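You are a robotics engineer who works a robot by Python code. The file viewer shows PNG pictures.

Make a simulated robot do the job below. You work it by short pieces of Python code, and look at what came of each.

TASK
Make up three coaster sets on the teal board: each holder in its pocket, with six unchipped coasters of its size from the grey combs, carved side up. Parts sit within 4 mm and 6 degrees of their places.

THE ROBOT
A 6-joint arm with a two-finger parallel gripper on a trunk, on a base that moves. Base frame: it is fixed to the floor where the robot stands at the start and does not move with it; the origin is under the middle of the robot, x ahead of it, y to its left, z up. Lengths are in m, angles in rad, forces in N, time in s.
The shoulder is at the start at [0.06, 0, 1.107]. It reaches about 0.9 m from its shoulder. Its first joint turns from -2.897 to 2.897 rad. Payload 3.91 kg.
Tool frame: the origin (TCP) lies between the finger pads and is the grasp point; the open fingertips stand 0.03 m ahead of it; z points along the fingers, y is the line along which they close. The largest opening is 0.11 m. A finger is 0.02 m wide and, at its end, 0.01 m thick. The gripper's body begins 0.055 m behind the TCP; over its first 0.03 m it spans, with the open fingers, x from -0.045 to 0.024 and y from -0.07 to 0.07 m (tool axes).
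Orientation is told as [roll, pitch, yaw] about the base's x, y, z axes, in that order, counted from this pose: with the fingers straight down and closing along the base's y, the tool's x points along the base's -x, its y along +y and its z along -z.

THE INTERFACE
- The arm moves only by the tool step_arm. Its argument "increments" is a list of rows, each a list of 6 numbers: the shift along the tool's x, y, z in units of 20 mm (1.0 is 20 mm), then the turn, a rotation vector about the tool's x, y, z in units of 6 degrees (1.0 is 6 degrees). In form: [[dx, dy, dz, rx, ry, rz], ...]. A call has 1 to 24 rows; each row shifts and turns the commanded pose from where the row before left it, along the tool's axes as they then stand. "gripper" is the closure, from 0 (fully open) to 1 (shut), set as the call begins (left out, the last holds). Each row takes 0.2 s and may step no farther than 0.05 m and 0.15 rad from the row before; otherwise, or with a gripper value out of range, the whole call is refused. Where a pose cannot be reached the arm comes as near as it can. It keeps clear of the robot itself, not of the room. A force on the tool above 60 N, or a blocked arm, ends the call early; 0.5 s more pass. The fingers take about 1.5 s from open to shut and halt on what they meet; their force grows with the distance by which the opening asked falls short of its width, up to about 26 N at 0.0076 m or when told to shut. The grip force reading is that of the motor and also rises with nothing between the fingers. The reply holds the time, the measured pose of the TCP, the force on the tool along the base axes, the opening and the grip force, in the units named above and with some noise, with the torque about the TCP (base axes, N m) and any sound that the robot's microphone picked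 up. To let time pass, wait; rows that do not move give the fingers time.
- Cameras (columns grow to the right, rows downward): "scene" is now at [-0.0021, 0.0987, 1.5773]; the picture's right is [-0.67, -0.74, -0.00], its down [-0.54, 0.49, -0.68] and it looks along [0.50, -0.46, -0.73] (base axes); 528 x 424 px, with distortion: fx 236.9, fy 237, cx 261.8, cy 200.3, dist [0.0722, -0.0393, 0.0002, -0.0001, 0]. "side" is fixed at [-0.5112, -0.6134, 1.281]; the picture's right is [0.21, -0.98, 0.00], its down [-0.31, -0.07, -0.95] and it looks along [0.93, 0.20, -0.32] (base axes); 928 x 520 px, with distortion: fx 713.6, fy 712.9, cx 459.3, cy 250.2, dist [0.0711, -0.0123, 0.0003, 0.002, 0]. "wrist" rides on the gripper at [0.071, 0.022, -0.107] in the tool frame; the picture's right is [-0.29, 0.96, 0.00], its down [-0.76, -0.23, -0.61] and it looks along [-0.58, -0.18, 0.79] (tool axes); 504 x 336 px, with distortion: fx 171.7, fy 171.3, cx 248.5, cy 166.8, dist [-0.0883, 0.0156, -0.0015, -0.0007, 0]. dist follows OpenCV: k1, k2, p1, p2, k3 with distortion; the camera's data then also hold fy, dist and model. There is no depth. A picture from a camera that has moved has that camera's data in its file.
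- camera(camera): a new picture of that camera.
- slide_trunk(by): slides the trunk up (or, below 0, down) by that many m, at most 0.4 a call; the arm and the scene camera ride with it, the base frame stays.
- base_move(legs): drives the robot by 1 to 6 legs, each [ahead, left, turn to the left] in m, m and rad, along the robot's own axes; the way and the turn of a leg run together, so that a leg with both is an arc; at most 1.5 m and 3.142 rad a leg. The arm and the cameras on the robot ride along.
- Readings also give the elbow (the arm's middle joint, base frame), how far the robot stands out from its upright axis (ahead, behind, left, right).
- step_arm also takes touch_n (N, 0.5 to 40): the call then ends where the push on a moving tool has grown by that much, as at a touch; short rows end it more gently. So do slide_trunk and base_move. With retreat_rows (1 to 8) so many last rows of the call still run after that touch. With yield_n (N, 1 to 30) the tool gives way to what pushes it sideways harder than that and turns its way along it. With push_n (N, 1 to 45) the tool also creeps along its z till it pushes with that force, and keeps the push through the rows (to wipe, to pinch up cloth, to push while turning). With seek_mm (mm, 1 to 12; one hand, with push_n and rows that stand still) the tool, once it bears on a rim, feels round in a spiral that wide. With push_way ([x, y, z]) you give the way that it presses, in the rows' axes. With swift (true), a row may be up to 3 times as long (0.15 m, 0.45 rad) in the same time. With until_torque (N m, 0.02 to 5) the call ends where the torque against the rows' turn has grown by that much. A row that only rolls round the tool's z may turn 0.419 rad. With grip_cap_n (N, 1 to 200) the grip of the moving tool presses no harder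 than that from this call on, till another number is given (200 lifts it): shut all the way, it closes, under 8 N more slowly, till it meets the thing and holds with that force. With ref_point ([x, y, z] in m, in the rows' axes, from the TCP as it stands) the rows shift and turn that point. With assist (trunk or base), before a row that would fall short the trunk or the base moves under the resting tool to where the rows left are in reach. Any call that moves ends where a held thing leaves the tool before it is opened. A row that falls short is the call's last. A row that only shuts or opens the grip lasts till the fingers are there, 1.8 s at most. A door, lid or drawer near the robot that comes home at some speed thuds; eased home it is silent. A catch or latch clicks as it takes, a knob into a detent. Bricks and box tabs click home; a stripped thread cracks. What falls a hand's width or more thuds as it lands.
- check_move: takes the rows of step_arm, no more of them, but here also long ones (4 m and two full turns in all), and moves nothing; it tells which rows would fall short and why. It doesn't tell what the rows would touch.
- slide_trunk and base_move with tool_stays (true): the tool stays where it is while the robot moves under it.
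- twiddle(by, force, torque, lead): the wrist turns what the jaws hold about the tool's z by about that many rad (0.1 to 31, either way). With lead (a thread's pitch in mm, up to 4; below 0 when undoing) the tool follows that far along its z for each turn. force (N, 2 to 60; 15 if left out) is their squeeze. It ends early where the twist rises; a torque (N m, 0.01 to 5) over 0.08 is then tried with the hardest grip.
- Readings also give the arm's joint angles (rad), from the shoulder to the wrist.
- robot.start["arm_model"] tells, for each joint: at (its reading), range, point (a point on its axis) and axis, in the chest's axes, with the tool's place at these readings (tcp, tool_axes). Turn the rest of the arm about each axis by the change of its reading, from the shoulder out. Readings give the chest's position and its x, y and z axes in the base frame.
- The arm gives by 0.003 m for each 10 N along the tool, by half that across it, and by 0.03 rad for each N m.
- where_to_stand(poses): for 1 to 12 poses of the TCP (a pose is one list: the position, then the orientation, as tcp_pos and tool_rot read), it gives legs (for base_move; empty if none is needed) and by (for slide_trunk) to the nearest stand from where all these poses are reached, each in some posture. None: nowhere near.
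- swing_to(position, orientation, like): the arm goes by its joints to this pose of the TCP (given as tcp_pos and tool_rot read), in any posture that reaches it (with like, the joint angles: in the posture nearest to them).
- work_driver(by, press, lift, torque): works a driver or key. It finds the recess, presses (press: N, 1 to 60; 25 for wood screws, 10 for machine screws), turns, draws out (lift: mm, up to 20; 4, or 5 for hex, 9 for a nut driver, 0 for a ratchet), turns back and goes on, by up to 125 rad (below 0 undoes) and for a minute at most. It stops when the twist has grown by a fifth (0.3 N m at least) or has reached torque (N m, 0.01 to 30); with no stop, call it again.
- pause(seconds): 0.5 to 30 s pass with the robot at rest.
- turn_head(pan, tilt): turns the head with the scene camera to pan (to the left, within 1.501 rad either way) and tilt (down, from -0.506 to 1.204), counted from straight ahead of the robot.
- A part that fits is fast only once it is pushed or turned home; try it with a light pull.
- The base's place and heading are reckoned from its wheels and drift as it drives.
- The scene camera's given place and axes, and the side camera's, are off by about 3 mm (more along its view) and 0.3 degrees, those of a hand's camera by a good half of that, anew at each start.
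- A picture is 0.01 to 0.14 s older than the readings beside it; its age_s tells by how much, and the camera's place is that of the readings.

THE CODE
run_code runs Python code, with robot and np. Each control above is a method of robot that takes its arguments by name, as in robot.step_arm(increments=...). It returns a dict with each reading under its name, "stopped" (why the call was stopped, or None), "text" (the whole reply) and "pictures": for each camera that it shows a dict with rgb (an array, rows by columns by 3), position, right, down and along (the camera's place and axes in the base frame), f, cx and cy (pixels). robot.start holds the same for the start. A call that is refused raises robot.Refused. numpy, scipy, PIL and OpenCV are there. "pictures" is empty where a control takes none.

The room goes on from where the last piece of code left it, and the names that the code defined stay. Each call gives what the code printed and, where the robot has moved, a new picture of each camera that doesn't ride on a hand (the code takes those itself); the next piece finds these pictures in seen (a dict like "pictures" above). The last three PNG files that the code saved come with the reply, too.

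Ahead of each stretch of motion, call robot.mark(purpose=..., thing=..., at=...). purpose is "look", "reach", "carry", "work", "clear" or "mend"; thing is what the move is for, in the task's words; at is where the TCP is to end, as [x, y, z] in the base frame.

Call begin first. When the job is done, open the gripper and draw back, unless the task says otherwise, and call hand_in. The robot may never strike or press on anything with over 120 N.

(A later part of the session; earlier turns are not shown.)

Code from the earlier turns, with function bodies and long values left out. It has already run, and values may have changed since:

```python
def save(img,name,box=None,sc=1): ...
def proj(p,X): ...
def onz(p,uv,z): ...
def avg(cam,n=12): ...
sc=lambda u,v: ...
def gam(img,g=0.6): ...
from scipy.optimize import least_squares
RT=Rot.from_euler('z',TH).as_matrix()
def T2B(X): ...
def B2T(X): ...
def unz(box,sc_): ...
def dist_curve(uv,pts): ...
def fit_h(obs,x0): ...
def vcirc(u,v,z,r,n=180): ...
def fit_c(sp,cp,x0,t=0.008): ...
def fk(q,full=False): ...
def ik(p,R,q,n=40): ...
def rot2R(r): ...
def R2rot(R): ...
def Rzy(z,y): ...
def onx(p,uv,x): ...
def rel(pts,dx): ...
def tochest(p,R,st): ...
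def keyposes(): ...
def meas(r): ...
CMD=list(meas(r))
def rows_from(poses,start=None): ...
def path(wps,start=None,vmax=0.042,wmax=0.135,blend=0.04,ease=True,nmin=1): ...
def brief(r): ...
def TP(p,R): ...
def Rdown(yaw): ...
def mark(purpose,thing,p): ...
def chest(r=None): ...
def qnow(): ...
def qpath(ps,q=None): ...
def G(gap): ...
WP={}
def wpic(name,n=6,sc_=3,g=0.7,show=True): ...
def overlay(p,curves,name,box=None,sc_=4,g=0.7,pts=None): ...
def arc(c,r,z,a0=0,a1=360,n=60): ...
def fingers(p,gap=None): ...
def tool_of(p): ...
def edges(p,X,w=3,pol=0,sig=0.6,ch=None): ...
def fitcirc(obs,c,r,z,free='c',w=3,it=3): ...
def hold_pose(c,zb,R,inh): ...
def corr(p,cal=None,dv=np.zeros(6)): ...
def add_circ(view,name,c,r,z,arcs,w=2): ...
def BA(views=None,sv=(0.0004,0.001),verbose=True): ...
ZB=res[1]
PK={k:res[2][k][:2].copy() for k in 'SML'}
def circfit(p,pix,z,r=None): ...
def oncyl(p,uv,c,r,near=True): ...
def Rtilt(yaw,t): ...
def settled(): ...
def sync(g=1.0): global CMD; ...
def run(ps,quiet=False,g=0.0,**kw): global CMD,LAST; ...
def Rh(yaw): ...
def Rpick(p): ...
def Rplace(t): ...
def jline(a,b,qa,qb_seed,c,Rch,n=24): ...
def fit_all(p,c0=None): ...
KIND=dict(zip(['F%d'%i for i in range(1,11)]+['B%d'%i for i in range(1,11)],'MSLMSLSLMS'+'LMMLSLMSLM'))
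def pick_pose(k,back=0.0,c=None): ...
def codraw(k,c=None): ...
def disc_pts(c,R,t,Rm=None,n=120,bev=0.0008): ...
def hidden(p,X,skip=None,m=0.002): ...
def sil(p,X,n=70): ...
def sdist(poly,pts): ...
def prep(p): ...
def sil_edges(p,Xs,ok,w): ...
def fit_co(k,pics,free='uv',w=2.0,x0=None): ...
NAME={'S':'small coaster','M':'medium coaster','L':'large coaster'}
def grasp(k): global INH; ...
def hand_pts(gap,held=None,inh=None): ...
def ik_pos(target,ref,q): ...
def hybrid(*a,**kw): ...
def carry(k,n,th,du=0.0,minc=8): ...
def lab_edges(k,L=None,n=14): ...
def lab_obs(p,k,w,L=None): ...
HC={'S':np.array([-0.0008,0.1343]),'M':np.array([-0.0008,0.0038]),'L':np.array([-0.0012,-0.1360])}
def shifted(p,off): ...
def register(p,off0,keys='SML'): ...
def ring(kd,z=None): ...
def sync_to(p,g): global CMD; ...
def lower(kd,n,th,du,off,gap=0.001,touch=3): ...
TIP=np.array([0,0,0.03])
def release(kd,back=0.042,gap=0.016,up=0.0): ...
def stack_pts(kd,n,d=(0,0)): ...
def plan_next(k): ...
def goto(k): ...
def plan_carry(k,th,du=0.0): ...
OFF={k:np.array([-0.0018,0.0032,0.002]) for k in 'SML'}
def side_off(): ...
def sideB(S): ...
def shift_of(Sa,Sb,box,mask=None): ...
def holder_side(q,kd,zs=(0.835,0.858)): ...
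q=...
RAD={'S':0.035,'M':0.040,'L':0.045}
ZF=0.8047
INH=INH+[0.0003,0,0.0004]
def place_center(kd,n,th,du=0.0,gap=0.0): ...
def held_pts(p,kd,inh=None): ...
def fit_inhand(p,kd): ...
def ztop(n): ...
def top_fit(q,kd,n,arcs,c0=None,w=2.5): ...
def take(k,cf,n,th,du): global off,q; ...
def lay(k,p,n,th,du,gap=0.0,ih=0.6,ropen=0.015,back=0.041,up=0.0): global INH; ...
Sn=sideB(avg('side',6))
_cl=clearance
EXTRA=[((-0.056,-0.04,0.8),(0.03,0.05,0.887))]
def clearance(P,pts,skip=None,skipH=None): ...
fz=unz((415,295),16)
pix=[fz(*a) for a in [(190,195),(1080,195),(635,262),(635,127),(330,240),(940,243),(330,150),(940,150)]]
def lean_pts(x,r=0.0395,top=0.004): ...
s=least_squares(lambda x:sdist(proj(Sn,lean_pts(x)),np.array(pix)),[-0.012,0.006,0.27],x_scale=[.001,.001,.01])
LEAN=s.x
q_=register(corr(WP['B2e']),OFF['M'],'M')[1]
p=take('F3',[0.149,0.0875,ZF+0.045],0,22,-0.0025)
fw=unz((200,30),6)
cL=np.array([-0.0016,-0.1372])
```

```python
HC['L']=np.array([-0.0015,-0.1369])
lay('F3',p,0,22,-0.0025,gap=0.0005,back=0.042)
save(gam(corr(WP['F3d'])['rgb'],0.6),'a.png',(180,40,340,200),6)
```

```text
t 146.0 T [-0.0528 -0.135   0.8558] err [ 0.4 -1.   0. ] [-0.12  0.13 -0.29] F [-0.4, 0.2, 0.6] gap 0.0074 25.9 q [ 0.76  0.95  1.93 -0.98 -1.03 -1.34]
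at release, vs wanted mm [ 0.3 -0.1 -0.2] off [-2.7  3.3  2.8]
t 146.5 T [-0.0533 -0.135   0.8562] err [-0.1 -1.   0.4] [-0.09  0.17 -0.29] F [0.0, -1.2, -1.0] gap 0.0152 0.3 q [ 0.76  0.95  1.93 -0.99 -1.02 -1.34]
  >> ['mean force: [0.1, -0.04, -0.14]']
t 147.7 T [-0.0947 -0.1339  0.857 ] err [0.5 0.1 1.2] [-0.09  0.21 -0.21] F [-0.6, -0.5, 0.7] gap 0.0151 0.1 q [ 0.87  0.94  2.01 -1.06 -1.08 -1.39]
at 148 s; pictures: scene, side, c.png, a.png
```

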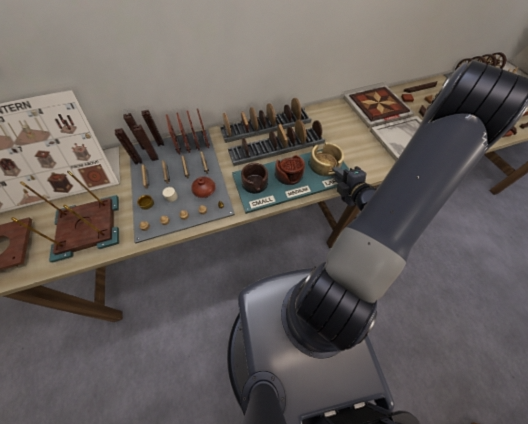

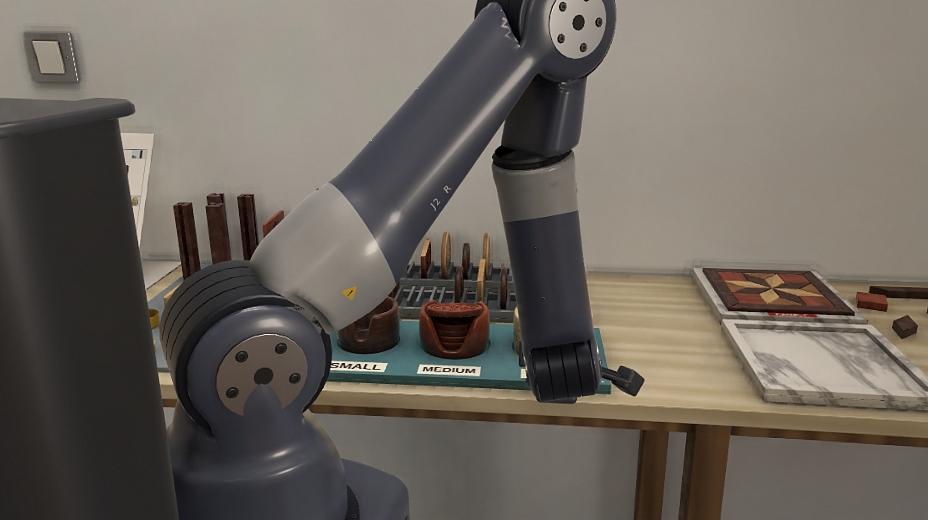

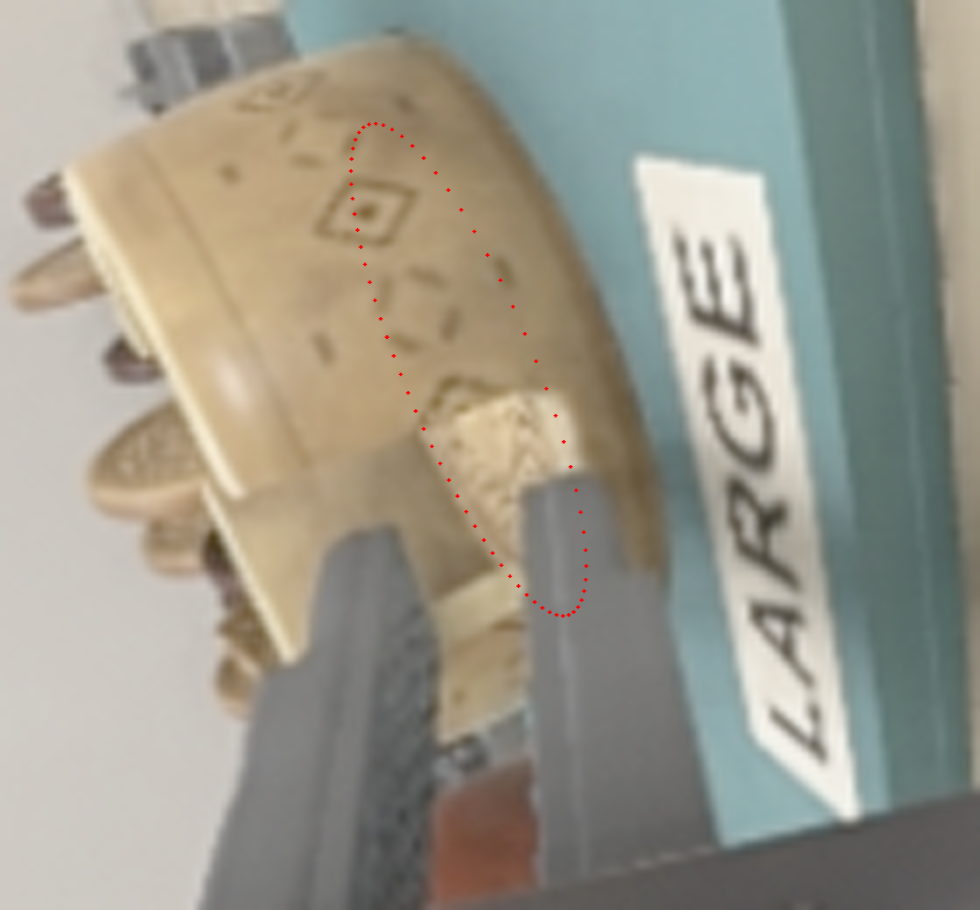

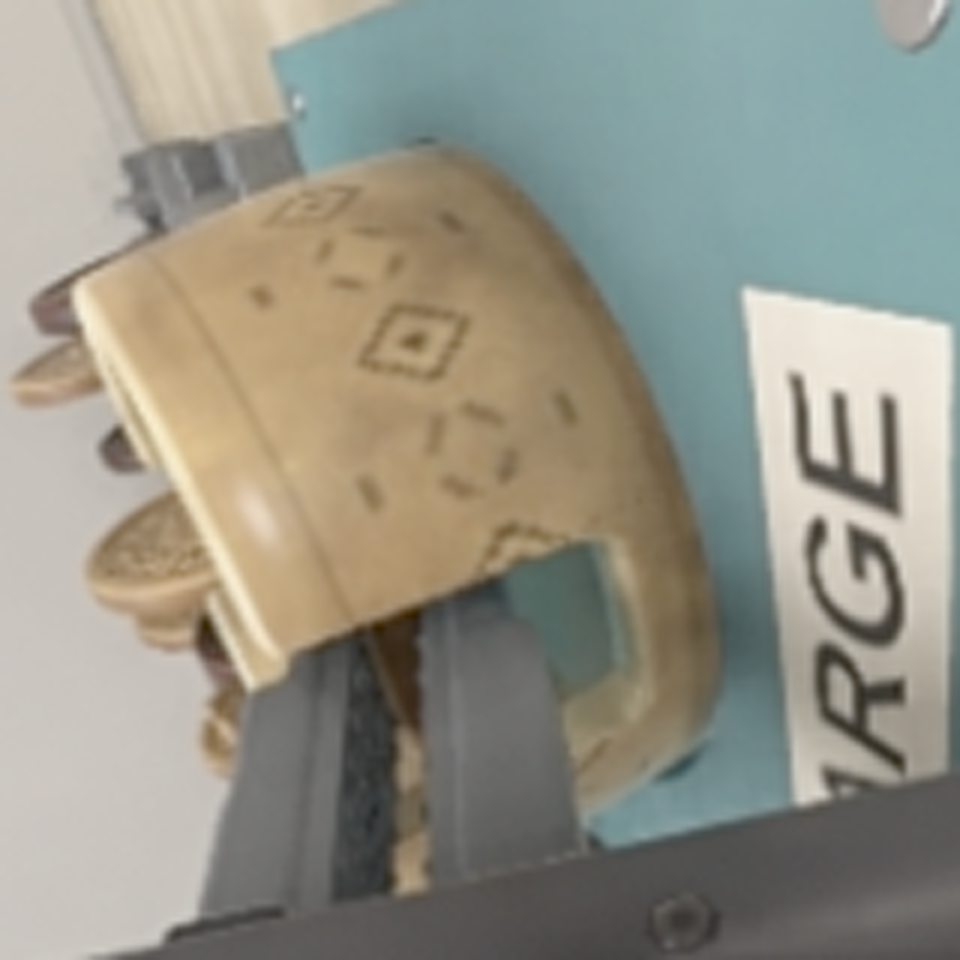

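```python
def tip_pose(t,th,kd): R=RT@Rplace(th);return (T2B(np.array(t)+OFF[kd])-R@TIP,R)
t0=B2T(CMD[0]+CMD[1]@TIP)-OFF['L'];print(t0)
end=tip_pose([-0.0402,0.0052,0.870],15,'M')
mark('mend','top medium coaster',end[0])
ps=path([tip_pose([-0.072,-0.11,0.862],20,'L'),tip_pose([-0.072,-0.02,0.876],15,'M'),tip_pose([-0.064,0.0052,0.877],15,'M')],vmax=0.04,blend=0.015)
print([clearance(P,hand_pts(0.015)) for P in ps],robot.check_move(increments=rows_from(ps+[end]))['text'])
r=run(ps,gripper=G(0.001))
p=corr(wpic('mend0',n=3,show=False));o_,q,info=register(p,OFF['M'],'M');print(o_*1000,'tip',B2T(q['tool'][0]+q['tool'][1]@TIP))
overlay(q,[lean_pts(LEAN,0.04,0.0045)[::3],lean_pts(LEAN,0.04,-0.0045)[::3]],'a.png',(180,50,340,200),7,g=0.55)
```

```text
[-0.0668 -0.1376  0.843 ]
[('hL', 11), ('hL', 29), ('extra', 12), ('extra', 12), ('extra', 7)] every row is in reach
t 149.2 T [-0.0943  0.0086  0.8867] err [-0.6 -0.8 -0.1] [ 0.03  0.   -0.04] F [0.0, -1.0, 0.3] gap 0.0 20.6 q [ 0.5   0.94  2.33 -0.61 -1.41 -1.65]
[-0.6179  3.4139  1.8245] tip [-0.065   0.0056  0.8764]
at 149 s; pictures: scene, side, a.png
```

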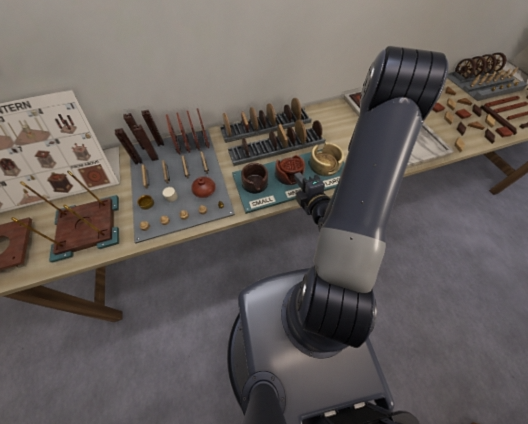

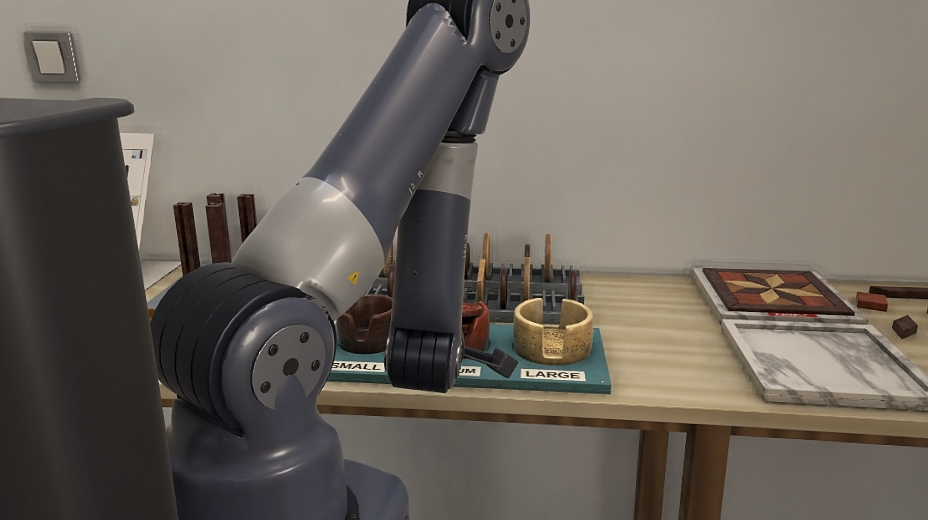

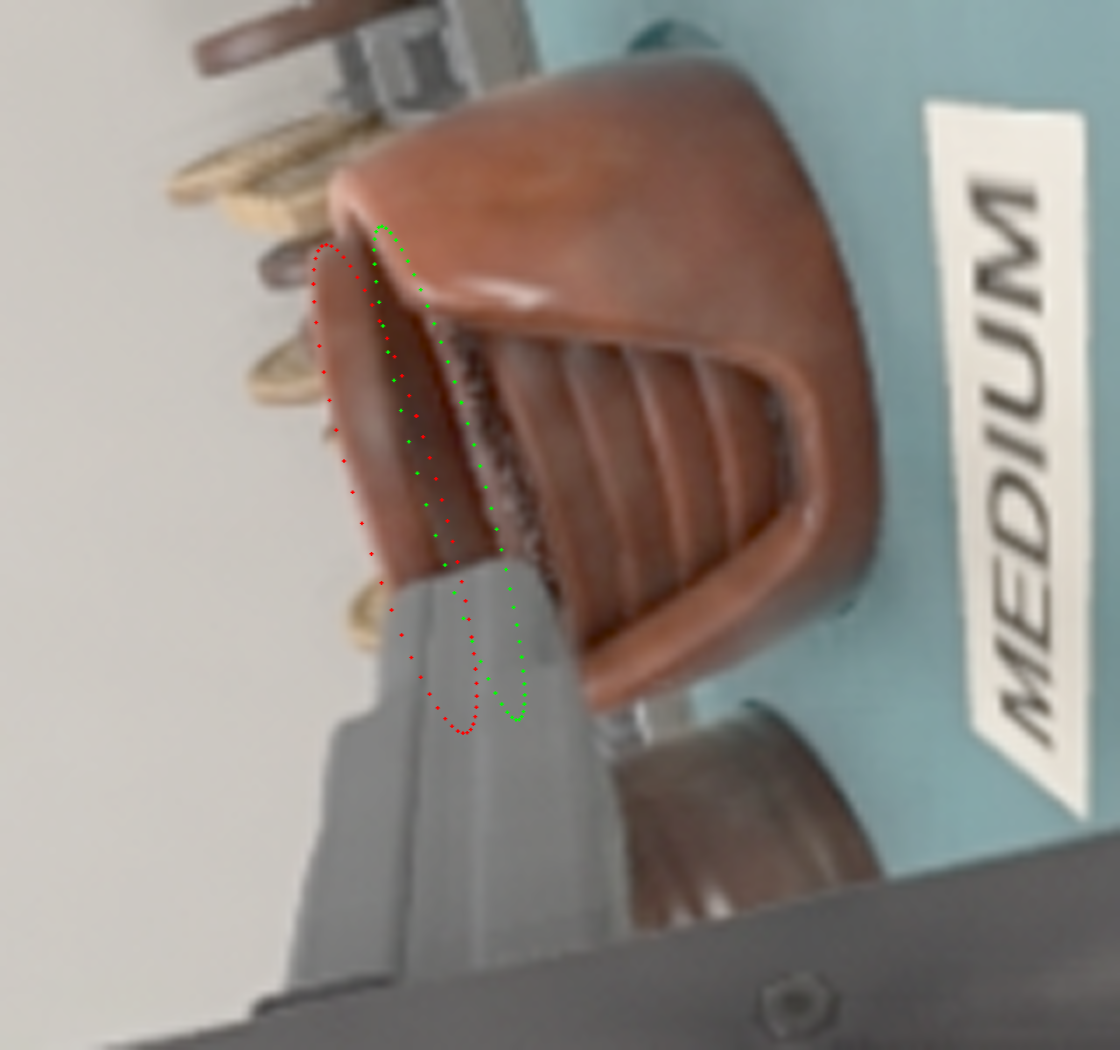

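```python
sync_to(p,0.5)
pts_=[(-0.060,0.877),(-0.055,0.877),(-0.051,0.8765),(-0.0475,0.875),(-0.0445,0.873),(-0.042,0.871),(-0.0405,0.870)]
r=run([tip_pose([u,0.0052,z],15,'M') for u,z in pts_],touch_n=4)
p=corr(wpic('mend1',n=3,show=False));o_,q,info=register(p,OFF['M'],'M');print(o_*1000,'tip',B2T(q['tool'][0]+q['tool'][1]@TIP))
overlay(q,[T2B(arc(PK['M'],0.0395,ztop(6)-.0006,n=70))],'a.png',(180,50,340,200),7,g=0.55)
```

```text
t 151.0 T [-0.0704  0.0094  0.8804] err [-0.2  0.   0.6] [-0.04  0.06  0.03] F [-0.8, 0.5, 0.5] gap 0.0 20.6 q [ 0.44  0.95  2.27 -0.55 -1.38 -1.61]
[-2.0468  3.2752  3.493 ] tip [-0.0403  0.0061  0.8694]
at 151 s; pictures: scene, side, a.png
```

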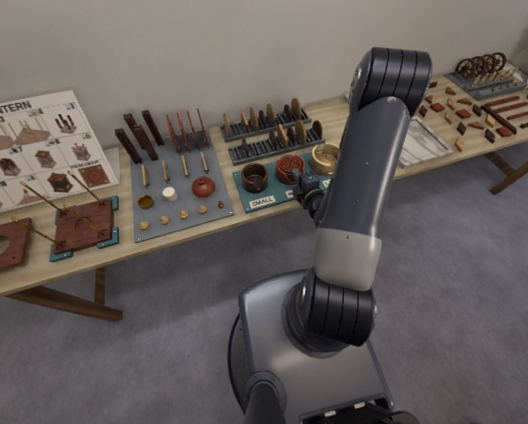

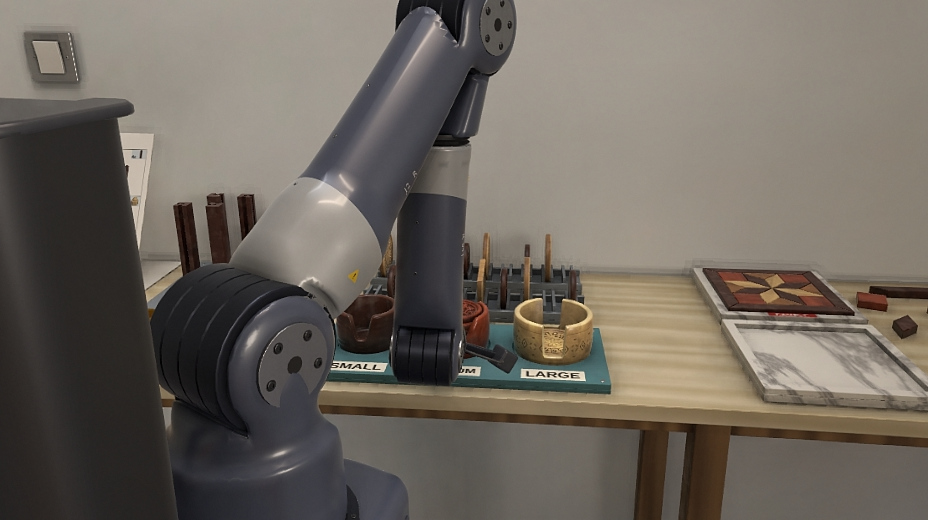

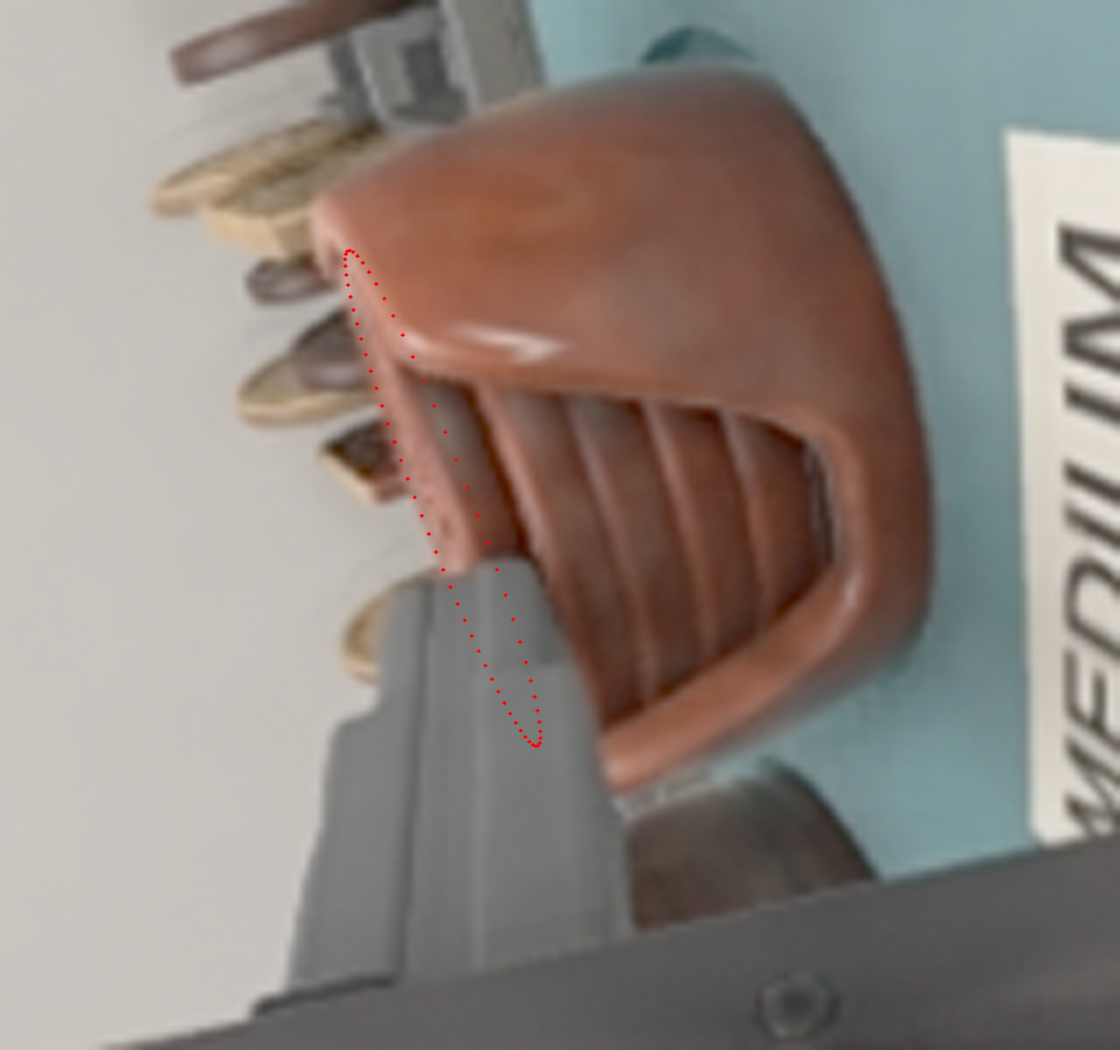

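```python
e=tip_pose([-0.058,0.0052,0.872],15,'M');mark('clear','top medium coaster',e[0])
r=run([tip_pose([-0.048,0.0052,0.870],15,'M'),e],gripper=G(0.015))
p=corr(wpic('mend2',n=4,show=False));o_,q,info=register(p,OFF['M'],'M');print(o_*1000,'tip',B2T(q['tool'][0]+q['tool'][1]@TIP))
overlay(q,[T2B(arc(PK['M'],0.0395,ztop(6)-.0006,n=70))]+[T2B(arc(PK['M'],0.0395,ztop(n)-.0006,150,240,n=20)) for n in (2,3,4,5)],'a.png',(200,60,320,180),10,g=0.55)
```

```text
t 151.9 T [-0.0863  0.0095  0.884 ] err [1.4 0.2 2.2] [-0.01 -0.01 -0.02] F [0.6, -0.3, 0.9] gap 0.0151 0.0 q [ 0.48  0.95  2.31 -0.58 -1.41 -1.64]
[-0.6277  3.4175  3.1443] tip [-0.0571  0.0062  0.872 ]
at 152 s; pictures: scene, side, a.png
```

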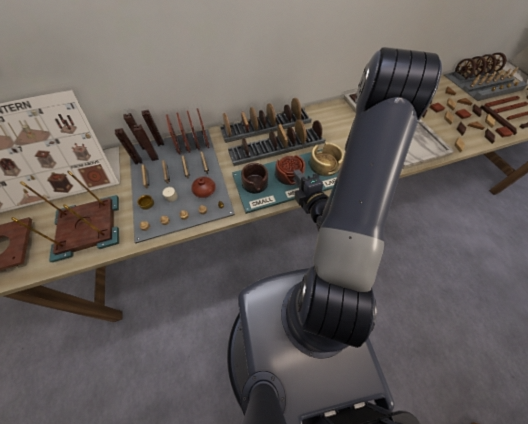

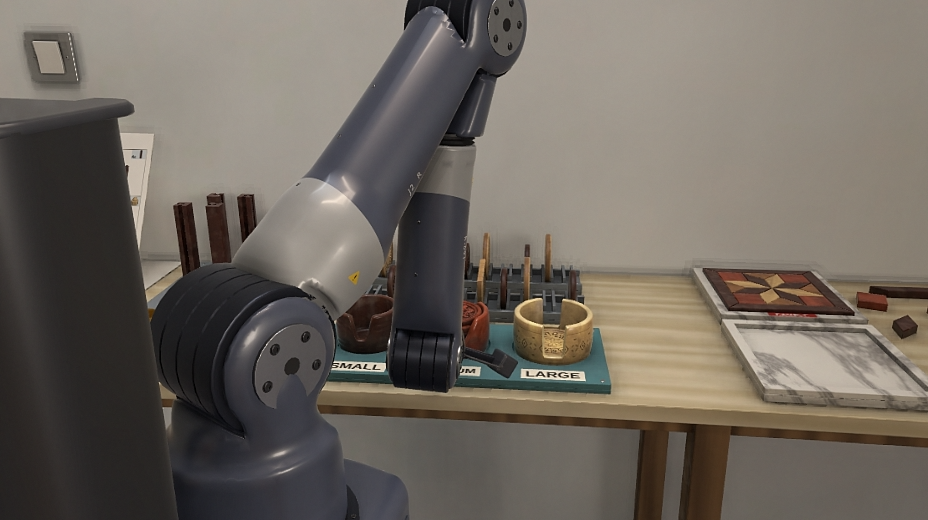

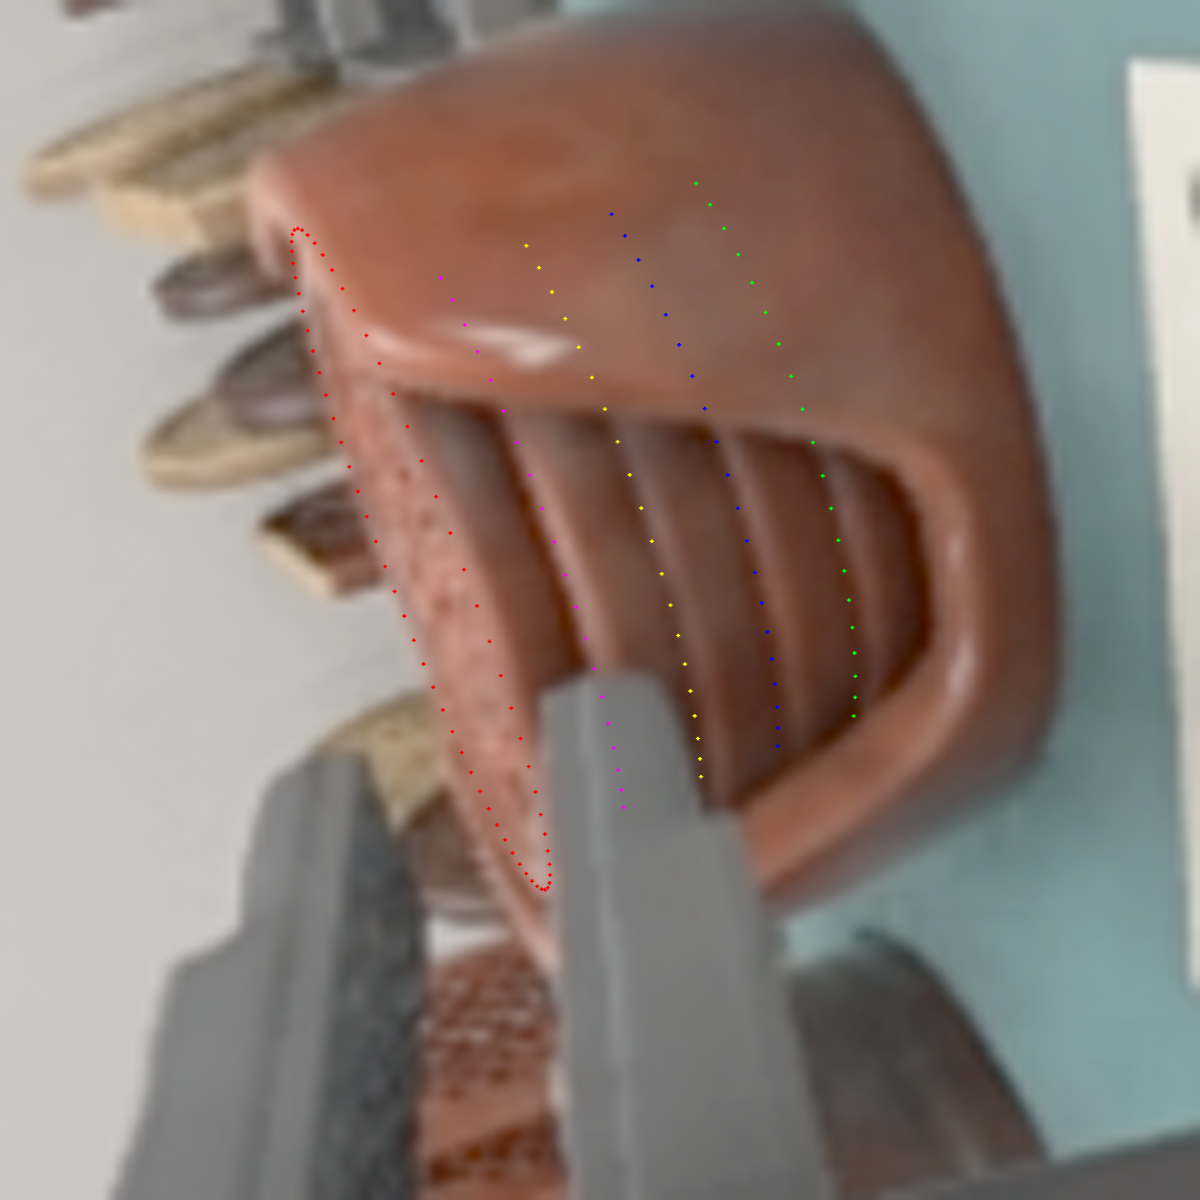

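```python
EXTRA.clear()
p,cf=goto('F8')
Sn=sideB(avg('side',8))
print('side top',np.round((top_fit(Sn,'M',6,[(-60,60),(140,220)],w=1.5)[0]-PK['M'])*1000,1))
overlay(Sn,[T2B(arc(PK['M'],0.0395,ztop(6)-.0006,n=70)),T2B(arc(PK['M'],0.052,ZB,n=70))]+[T2B(arc(PK['M'],0.0395,ztop(n)-.0006,140,220,n=20)) for n in (2,3,4,5)],'c.png',(415,295,495,365),16,g=0.55)
```

```text
15 rows, clearance ('hM', 15) ('F8', 22) planned q [ 0.32  0.82  1.21  0.26  0.75 -0.59]
t 156.0 T [ 0.1111 -0.0992  0.9381] err [ 1.  -0.3  1.6] [ 0.16 -0.   -0.44] F [-0.2, -0.4, 0.2] gap 0.0241 0.1 q [ 0.31  0.82  1.2   0.25  0.75 -0.58]
F8 fit (array([ 0.148 , -0.0989,  0.8497,  0.045 ,  0.009 ]), 0.16, 28) shift mm [-0.7 -0.   0. ]
side top [-2.7  2. ]
at 156 s; pictures: scene, side, a.png, b.png, c.png
```

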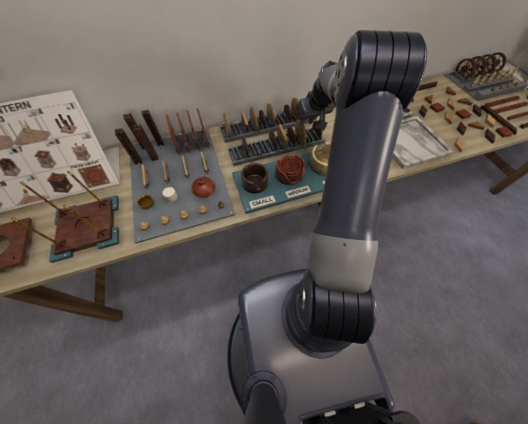

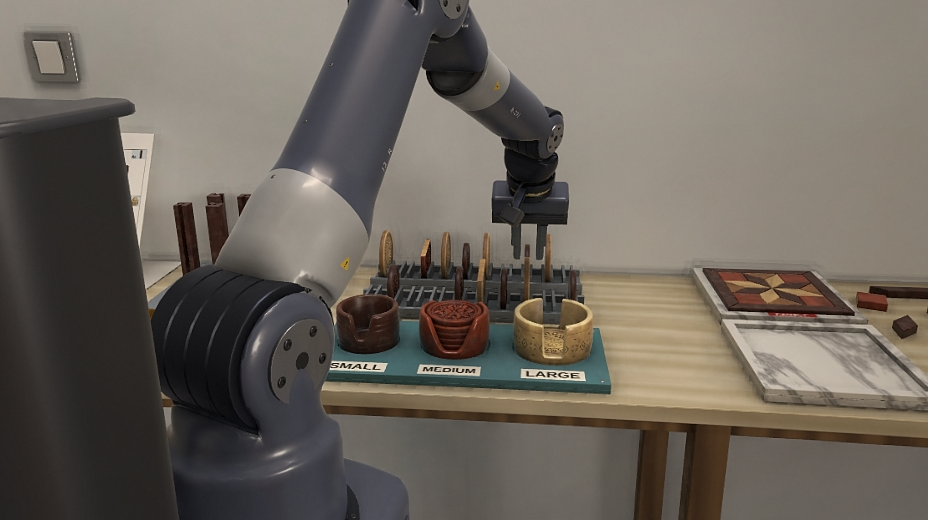

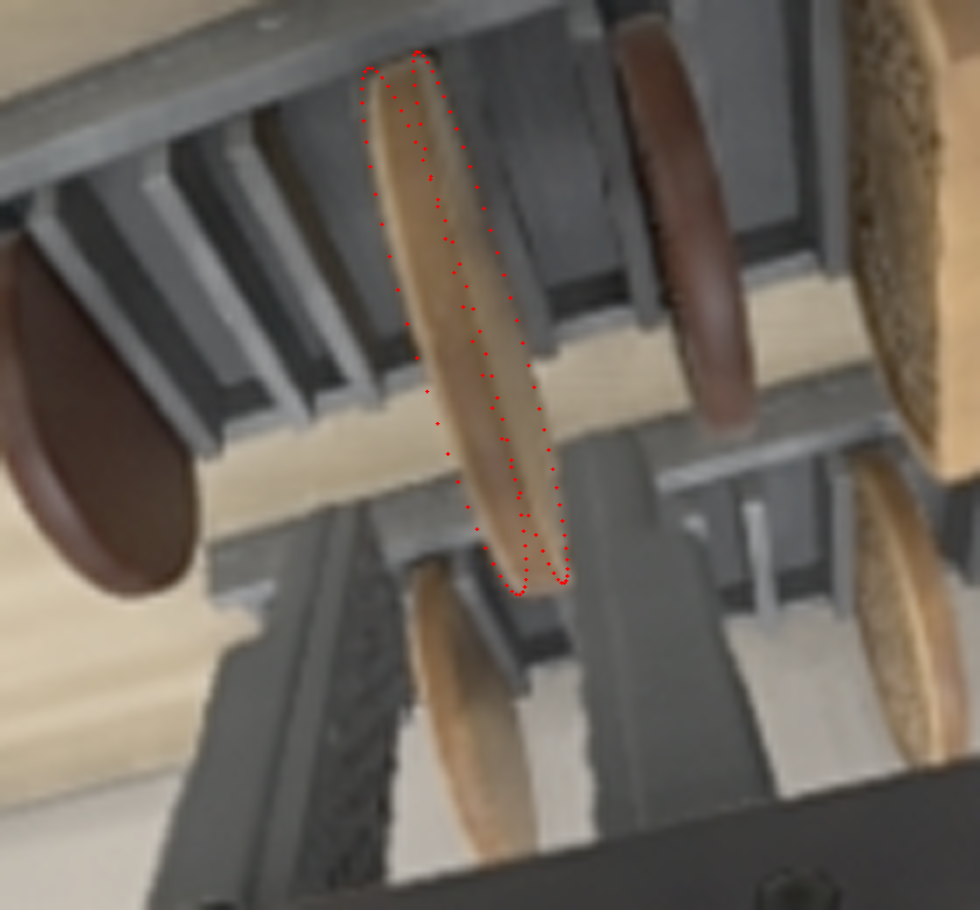

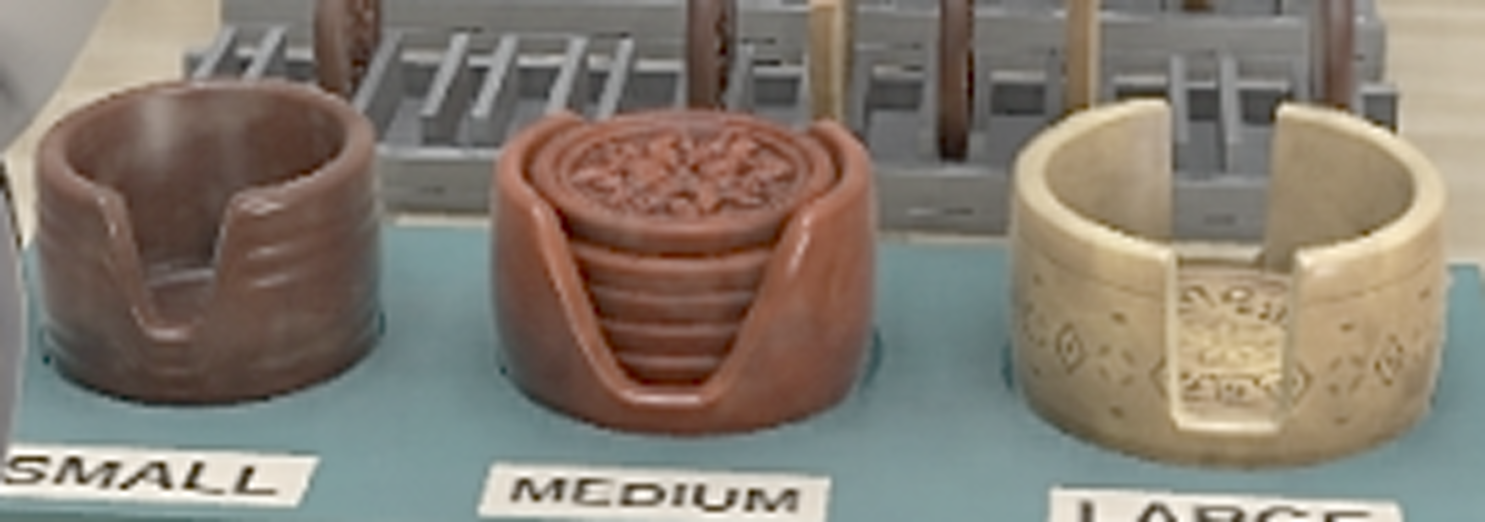

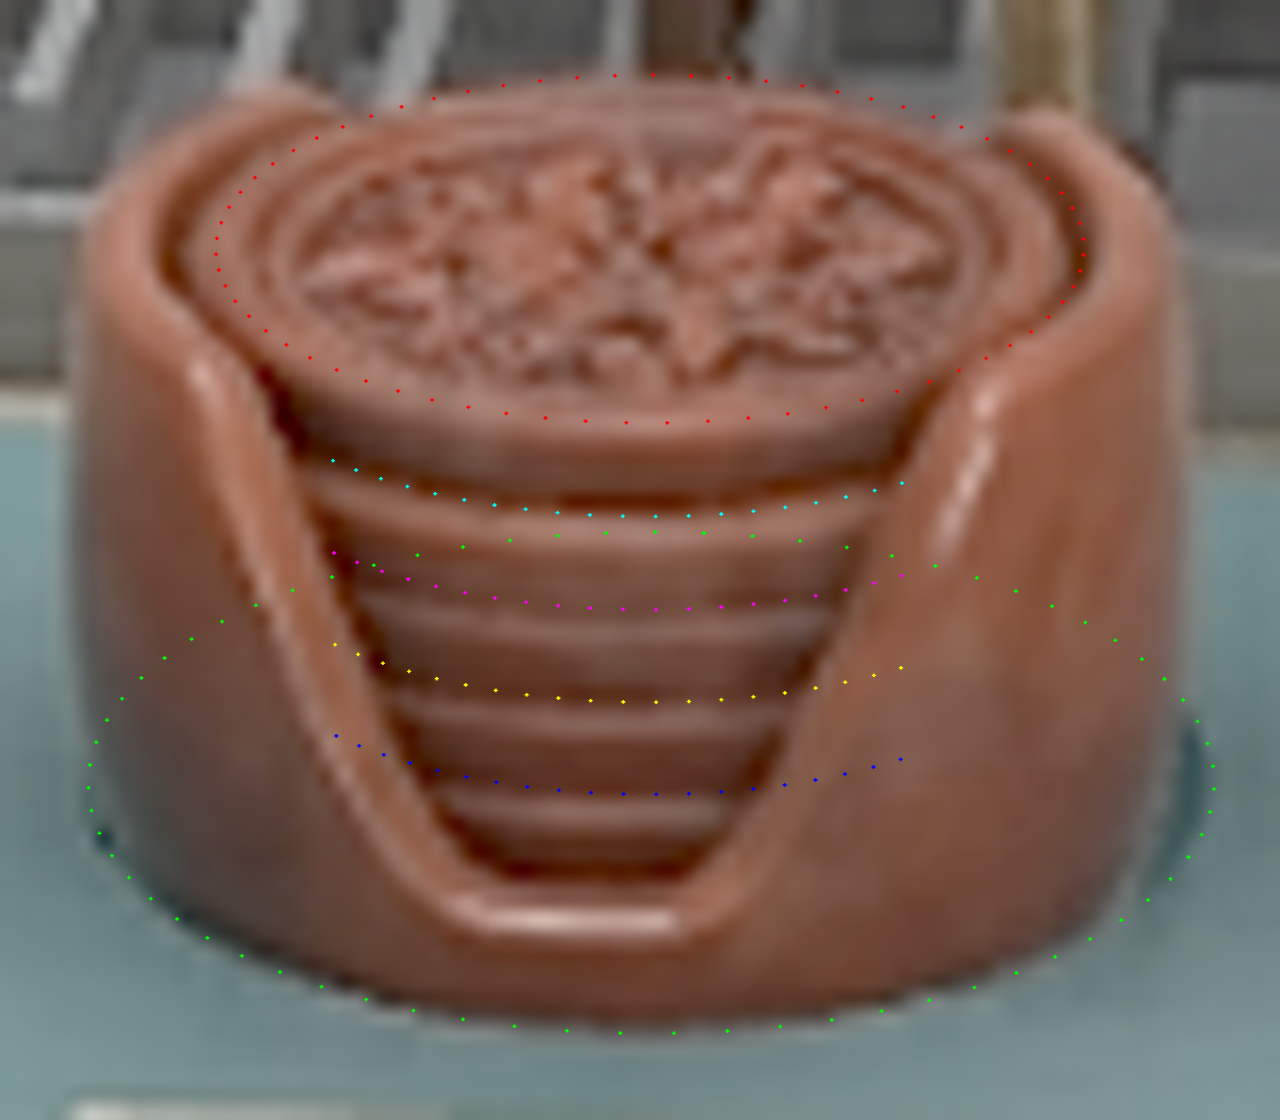

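```python
p=take('F8',cf,1,20,-0.0005)
print('L rim',fitcirc([(q,25,150,0),(q,215,330,0)],HC['L'],0.048,0.867,'',2))
def rel_rows(kd,th0,th1=40,back=0.05,dz=0.0,gap=0.019,start=None):
    p0,R0=start or CMD;Pt=np.array([0,gap/2,INH[2]-RAD[kd]]);Pw=p0+R0@Pt;ps=[]
    n=int(np.ceil((th1-th0)/7.2))
    for i in range(1,n+1):
        R=RT@Rplace(th0+(th1-th0)*i/n);ps.append((Pw+[0,0,dz*i/n]-R@Pt,R))
    for b,up in ((0.2,0),(0.48,0),(0.8,0.001),(1.0,0.004)):
        ps.append((Pw+RT@np.array([-b*back,0,dz+up])-R@Pt,R))
    return ps
st=(T2B(place_center('L',1,20,-0.0005)+OFF['L'])-RT@Rplace(20)@INH,RT@Rplace(20))
ps=rel_rows('L',20,start=st)
for P,qq in zip([st]+ps,qpath([st]+ps)):
    f=lambda y,z:np.round((B2T(P[0]+P[1]@np.array([0,y,z]))-OFF['L'])[[0,2]],4)
    print('low tip',f(0.0195,0.03),'step',f(0.024,0.003),'upper tip',f(-0.0195,0.03),'body',f(0.06,-0.055),np.round(qq,2))
```

```text
t 157.2 T [ 0.1255 -0.0997  0.9019] err [ 0.7 -0.8  0.2] [ 0.1   0.04 -0.3 ] F [-0.1, -0.2, 1.3] gap 0.0241 0.1 q [ 0.3   0.91  1.17  0.26  0.7  -0.59]
t 158.0 T [ 0.1251 -0.0997  0.9013] err [ 0.3 -0.8 -0.5] [0.37 0.15 0.14] F [-0.6, 2.7, 0.6] gap 0.0078 25.7 q [ 0.3   0.91  1.17  0.27  0.71 -0.6 ]
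  >> ['mean force: [0.26, 0.56, 0.08]']
in hand [0.0005 0.0002 0.0564]
17 rows, clearance ('hL', 25) ('hL', 10) planned q [ 0.76  0.78  1.97 -1.05 -1.   -1.21]
t 162.5 T [-0.0498 -0.1323  0.9166] err [1.5 0.5 1.1] [ 0.11 -0.    0.01] F [0.5, -0.5, -0.7] gap 0.0077 26.1 q [ 0.76  0.78  1.96 -1.05 -1.   -1.21]
off [-1.021   3.405   2.0495] ([('L', 0, 13), ('L', 1, 13), ('L', 2, 6)], 0.11)
in-hand change mm [0.3 0.9 0.3] 43
coaster vs wanted mm [ 0.6  0.3 54.6]
L rim (array([-0.0016, -0.1375,  0.048 ,  0.867 ]), 0.31, 57)
low tip [-0.0292  0.8303] step [-0.0562  0.8353] upper tip [-0.0159  0.867 ] body [-0.123   0.8213] [ 0.76  0.95  1.93 -0.98 -1.07 -1.34  0.  ]
low tip [-0.0312  0.8288] step [-0.0573  0.8369] upper tip [-0.0137  0.8637] body [-0.1253  0.8308] [ 0.74  0.89  1.92 -1.03 -0.91 -1.26  0.  ]
low tip [-0.0333  0.8275] step [-0.0583  0.8386] upper tip [-0.0118  0.8601] body [-0.1265  0.8404] [ 0.71  0.83  1.91 -1.11 -0.76 -1.14  0.  ]
low tip [-0.0355  0.8265] step [-0.0591  0.8404] upper tip [-0.0104  0.8564] body [-0.1266  0.8501] [ 0.68  0.79  1.88 -1.25 -0.62 -0.97  0.  ]
low tip [-0.0455  0.8265] step [-0.0691  0.8404] upper tip [-0.0204  0.8564] body [-0.1366  0.8501] [ 0.7   0.78  1.9  -1.25 -0.63 -0.99  0.  ]
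low tip [-0.0595  0.8265] step [-0.0831  0.8404] upper tip [-0.0344  0.8564] body [-0.1506  0.8501] [ 0.73  0.77  1.93 -1.26 -0.65 -1.01  0.  ]
low tip [-0.0755  0.8275] step [-0.0991  0.8414] upper tip [-0.0504  0.8574] body [-0.1666  0.8511] [ 0.76  0.75  1.97 -1.27 -0.67 -1.04  0.  ]
low tip [-0.0855  0.8305] step [-0.1091  0.8444] upper tip [-0.0604  0.8604] body [-0.1766  0.8541] [ 0.79  0.74  1.99 -1.29 -0.68 -1.04  0.  ]
at 163 s; pictures: scene, side, a.png
```

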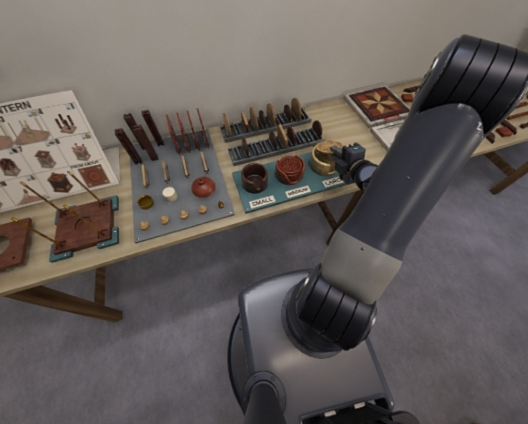

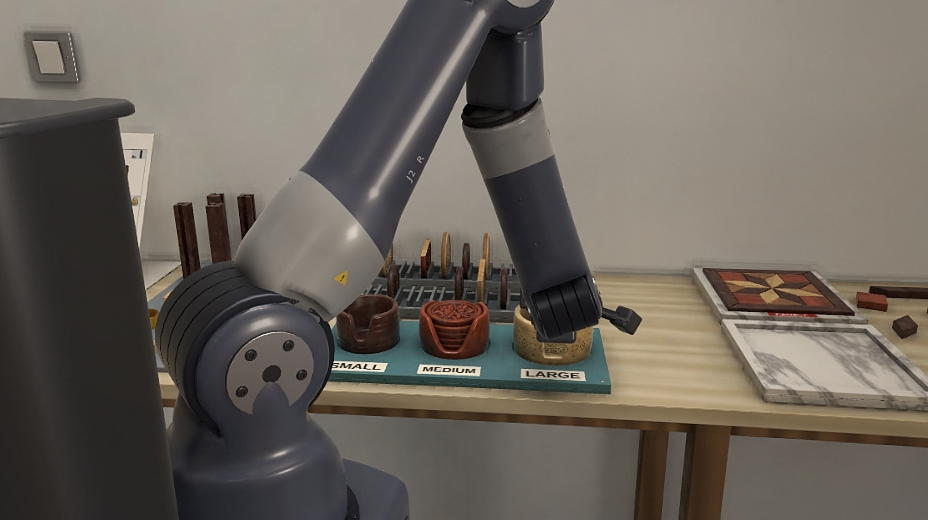

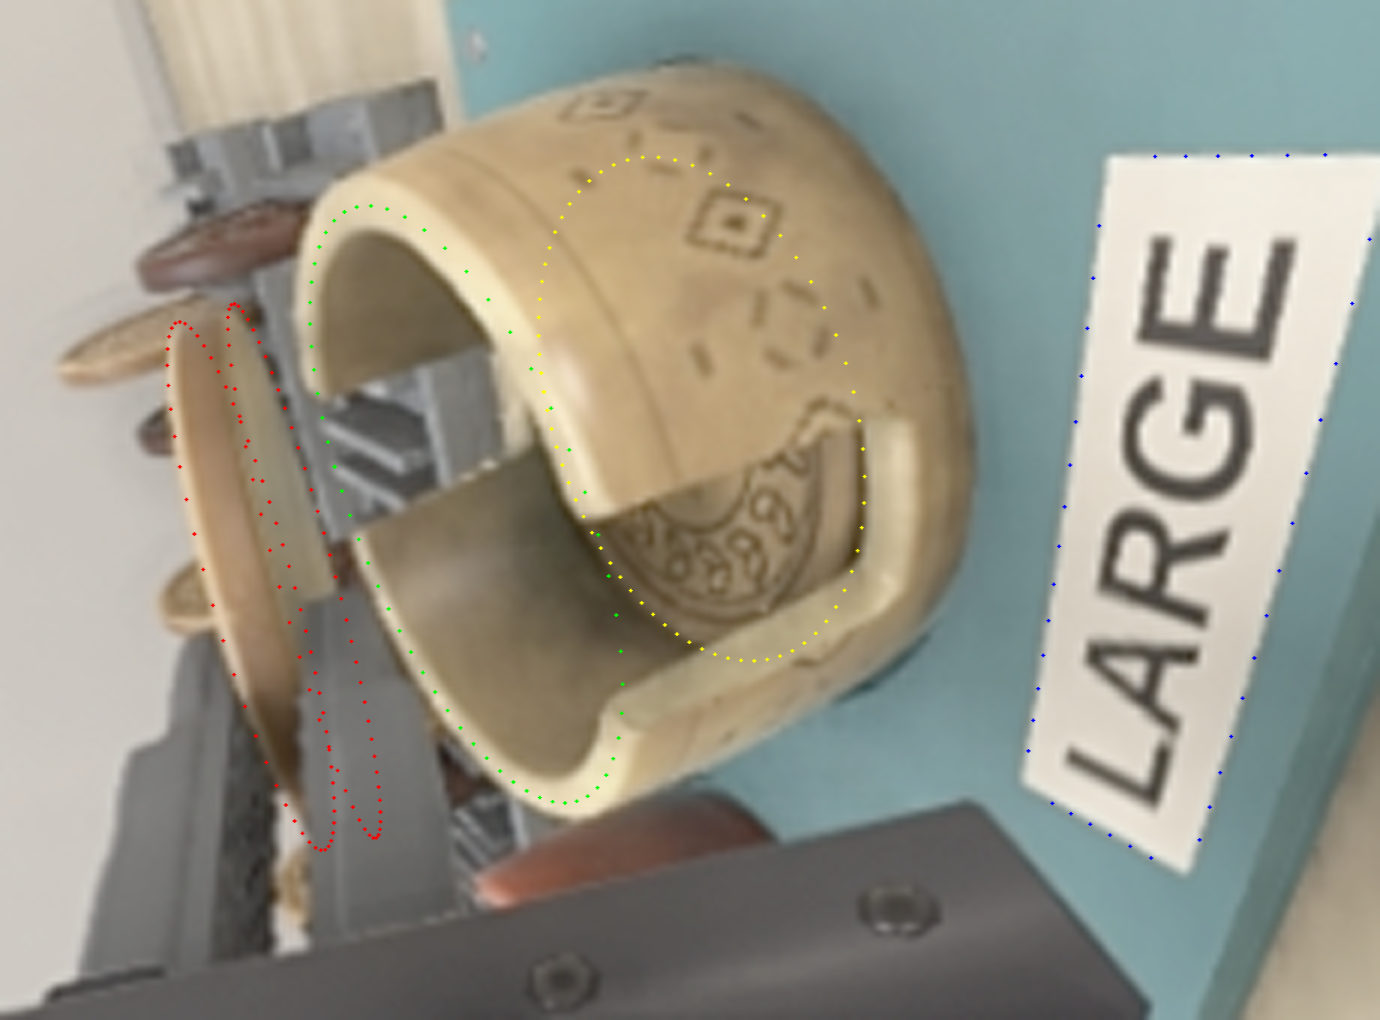

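```python
def lay2(k,p,n,th,du,gap=0.0003,ih=0.6,ropen=0.019,th1=40,dz=0.002,back=0.05):
    global INH
    kd=KIND[k];x,ne=fit_inhand(p,kd);d=np.clip(x-INH,-0.002,0.002);INH=INH+ih*d*[1,0,0.5]
    off,q,info=register(p,OFF[kd],kd);OFF[kd]=0.5*OFF[kd]+0.5*off
    sync_to(p,0.5)
    r=lower(kd,n,th,du,OFF[kd],gap=gap)
    p=corr(wpic(k+'d',n=3,show=False));o2,q,info=register(p,OFF[kd],kd)
    e=(B2T(q['tool'][0]+q['tool'][1]@INH)-place_center(kd,n,th,du))*1000;print('at release, vs wanted mm',np.round(e,1),'off',np.round(o2*1000,1))
    if r['stopped'] and e[2]>3.5:
        overlay(q,[held_pts(q,kd),ring(kd)],'c.png',(150,20,400,220),5);raise RuntimeError('touched early')
    ps=rel_rows(kd,th,th1,back,dz,ropen);mark('clear',NAME[kd],ps[-1][0])
    txt=robot.check_move(increments=rows_from(ps))['text'];assert txt.startswith('every row'),txt
    run([tuple(CMD)],gripper=G(ropen));run(ps)
    p=corr(wpic(k+'e',n=3,show=False));o2,q,info=register(p,OFF[kd],kd)
    overlay(q,[T2B(arc(HC[kd],RAD[kd]-.0005,ztop(n+1)-.0006,n=70))],'c.png',(180,50,340,200),7,g=0.55)
    return q
HC['L']=np.array([-0.0015,-0.1371])
q=lay2('F8',p,1,20,-0.0005,dz=0.003)
```

```text
t 165.4 T [-0.0516 -0.1347  0.8633] err [ 0.  -1.7  2.2] [ 0.08  0.02 -0.03] F [-0.9, 0.4, 0.2] gap 0.0077 25.9 q [ 0.76  0.95  1.93 -0.98 -1.06 -1.34]
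at release, vs wanted mm [ 0.7 -1.2  0.4] off [-1.   2.4  2.1]
t 165.9 T [-0.0507 -0.1338  0.8611] err [ 0.9 -0.8  0.1] [0.1  0.08 0.03] F [-0.1, -0.2, 0.5] gap 0.019 0.2 q [ 0.76  0.95  1.93 -0.98 -1.07 -1.34]
  >> ['mean force: [-0.42, -0.07, -0.02]']
t 167.7 T [-0.0965 -0.134   0.8718] err [ 0.3 -1.   1.9] [ 0.09 -0.34 -0.06] F [0.0, -0.6, 0.2] gap 0.0188 0.0 q [ 0.79  0.73  1.99 -1.3  -0.68 -1.03]
at 168 s; pictures: scene, side, c.png
```

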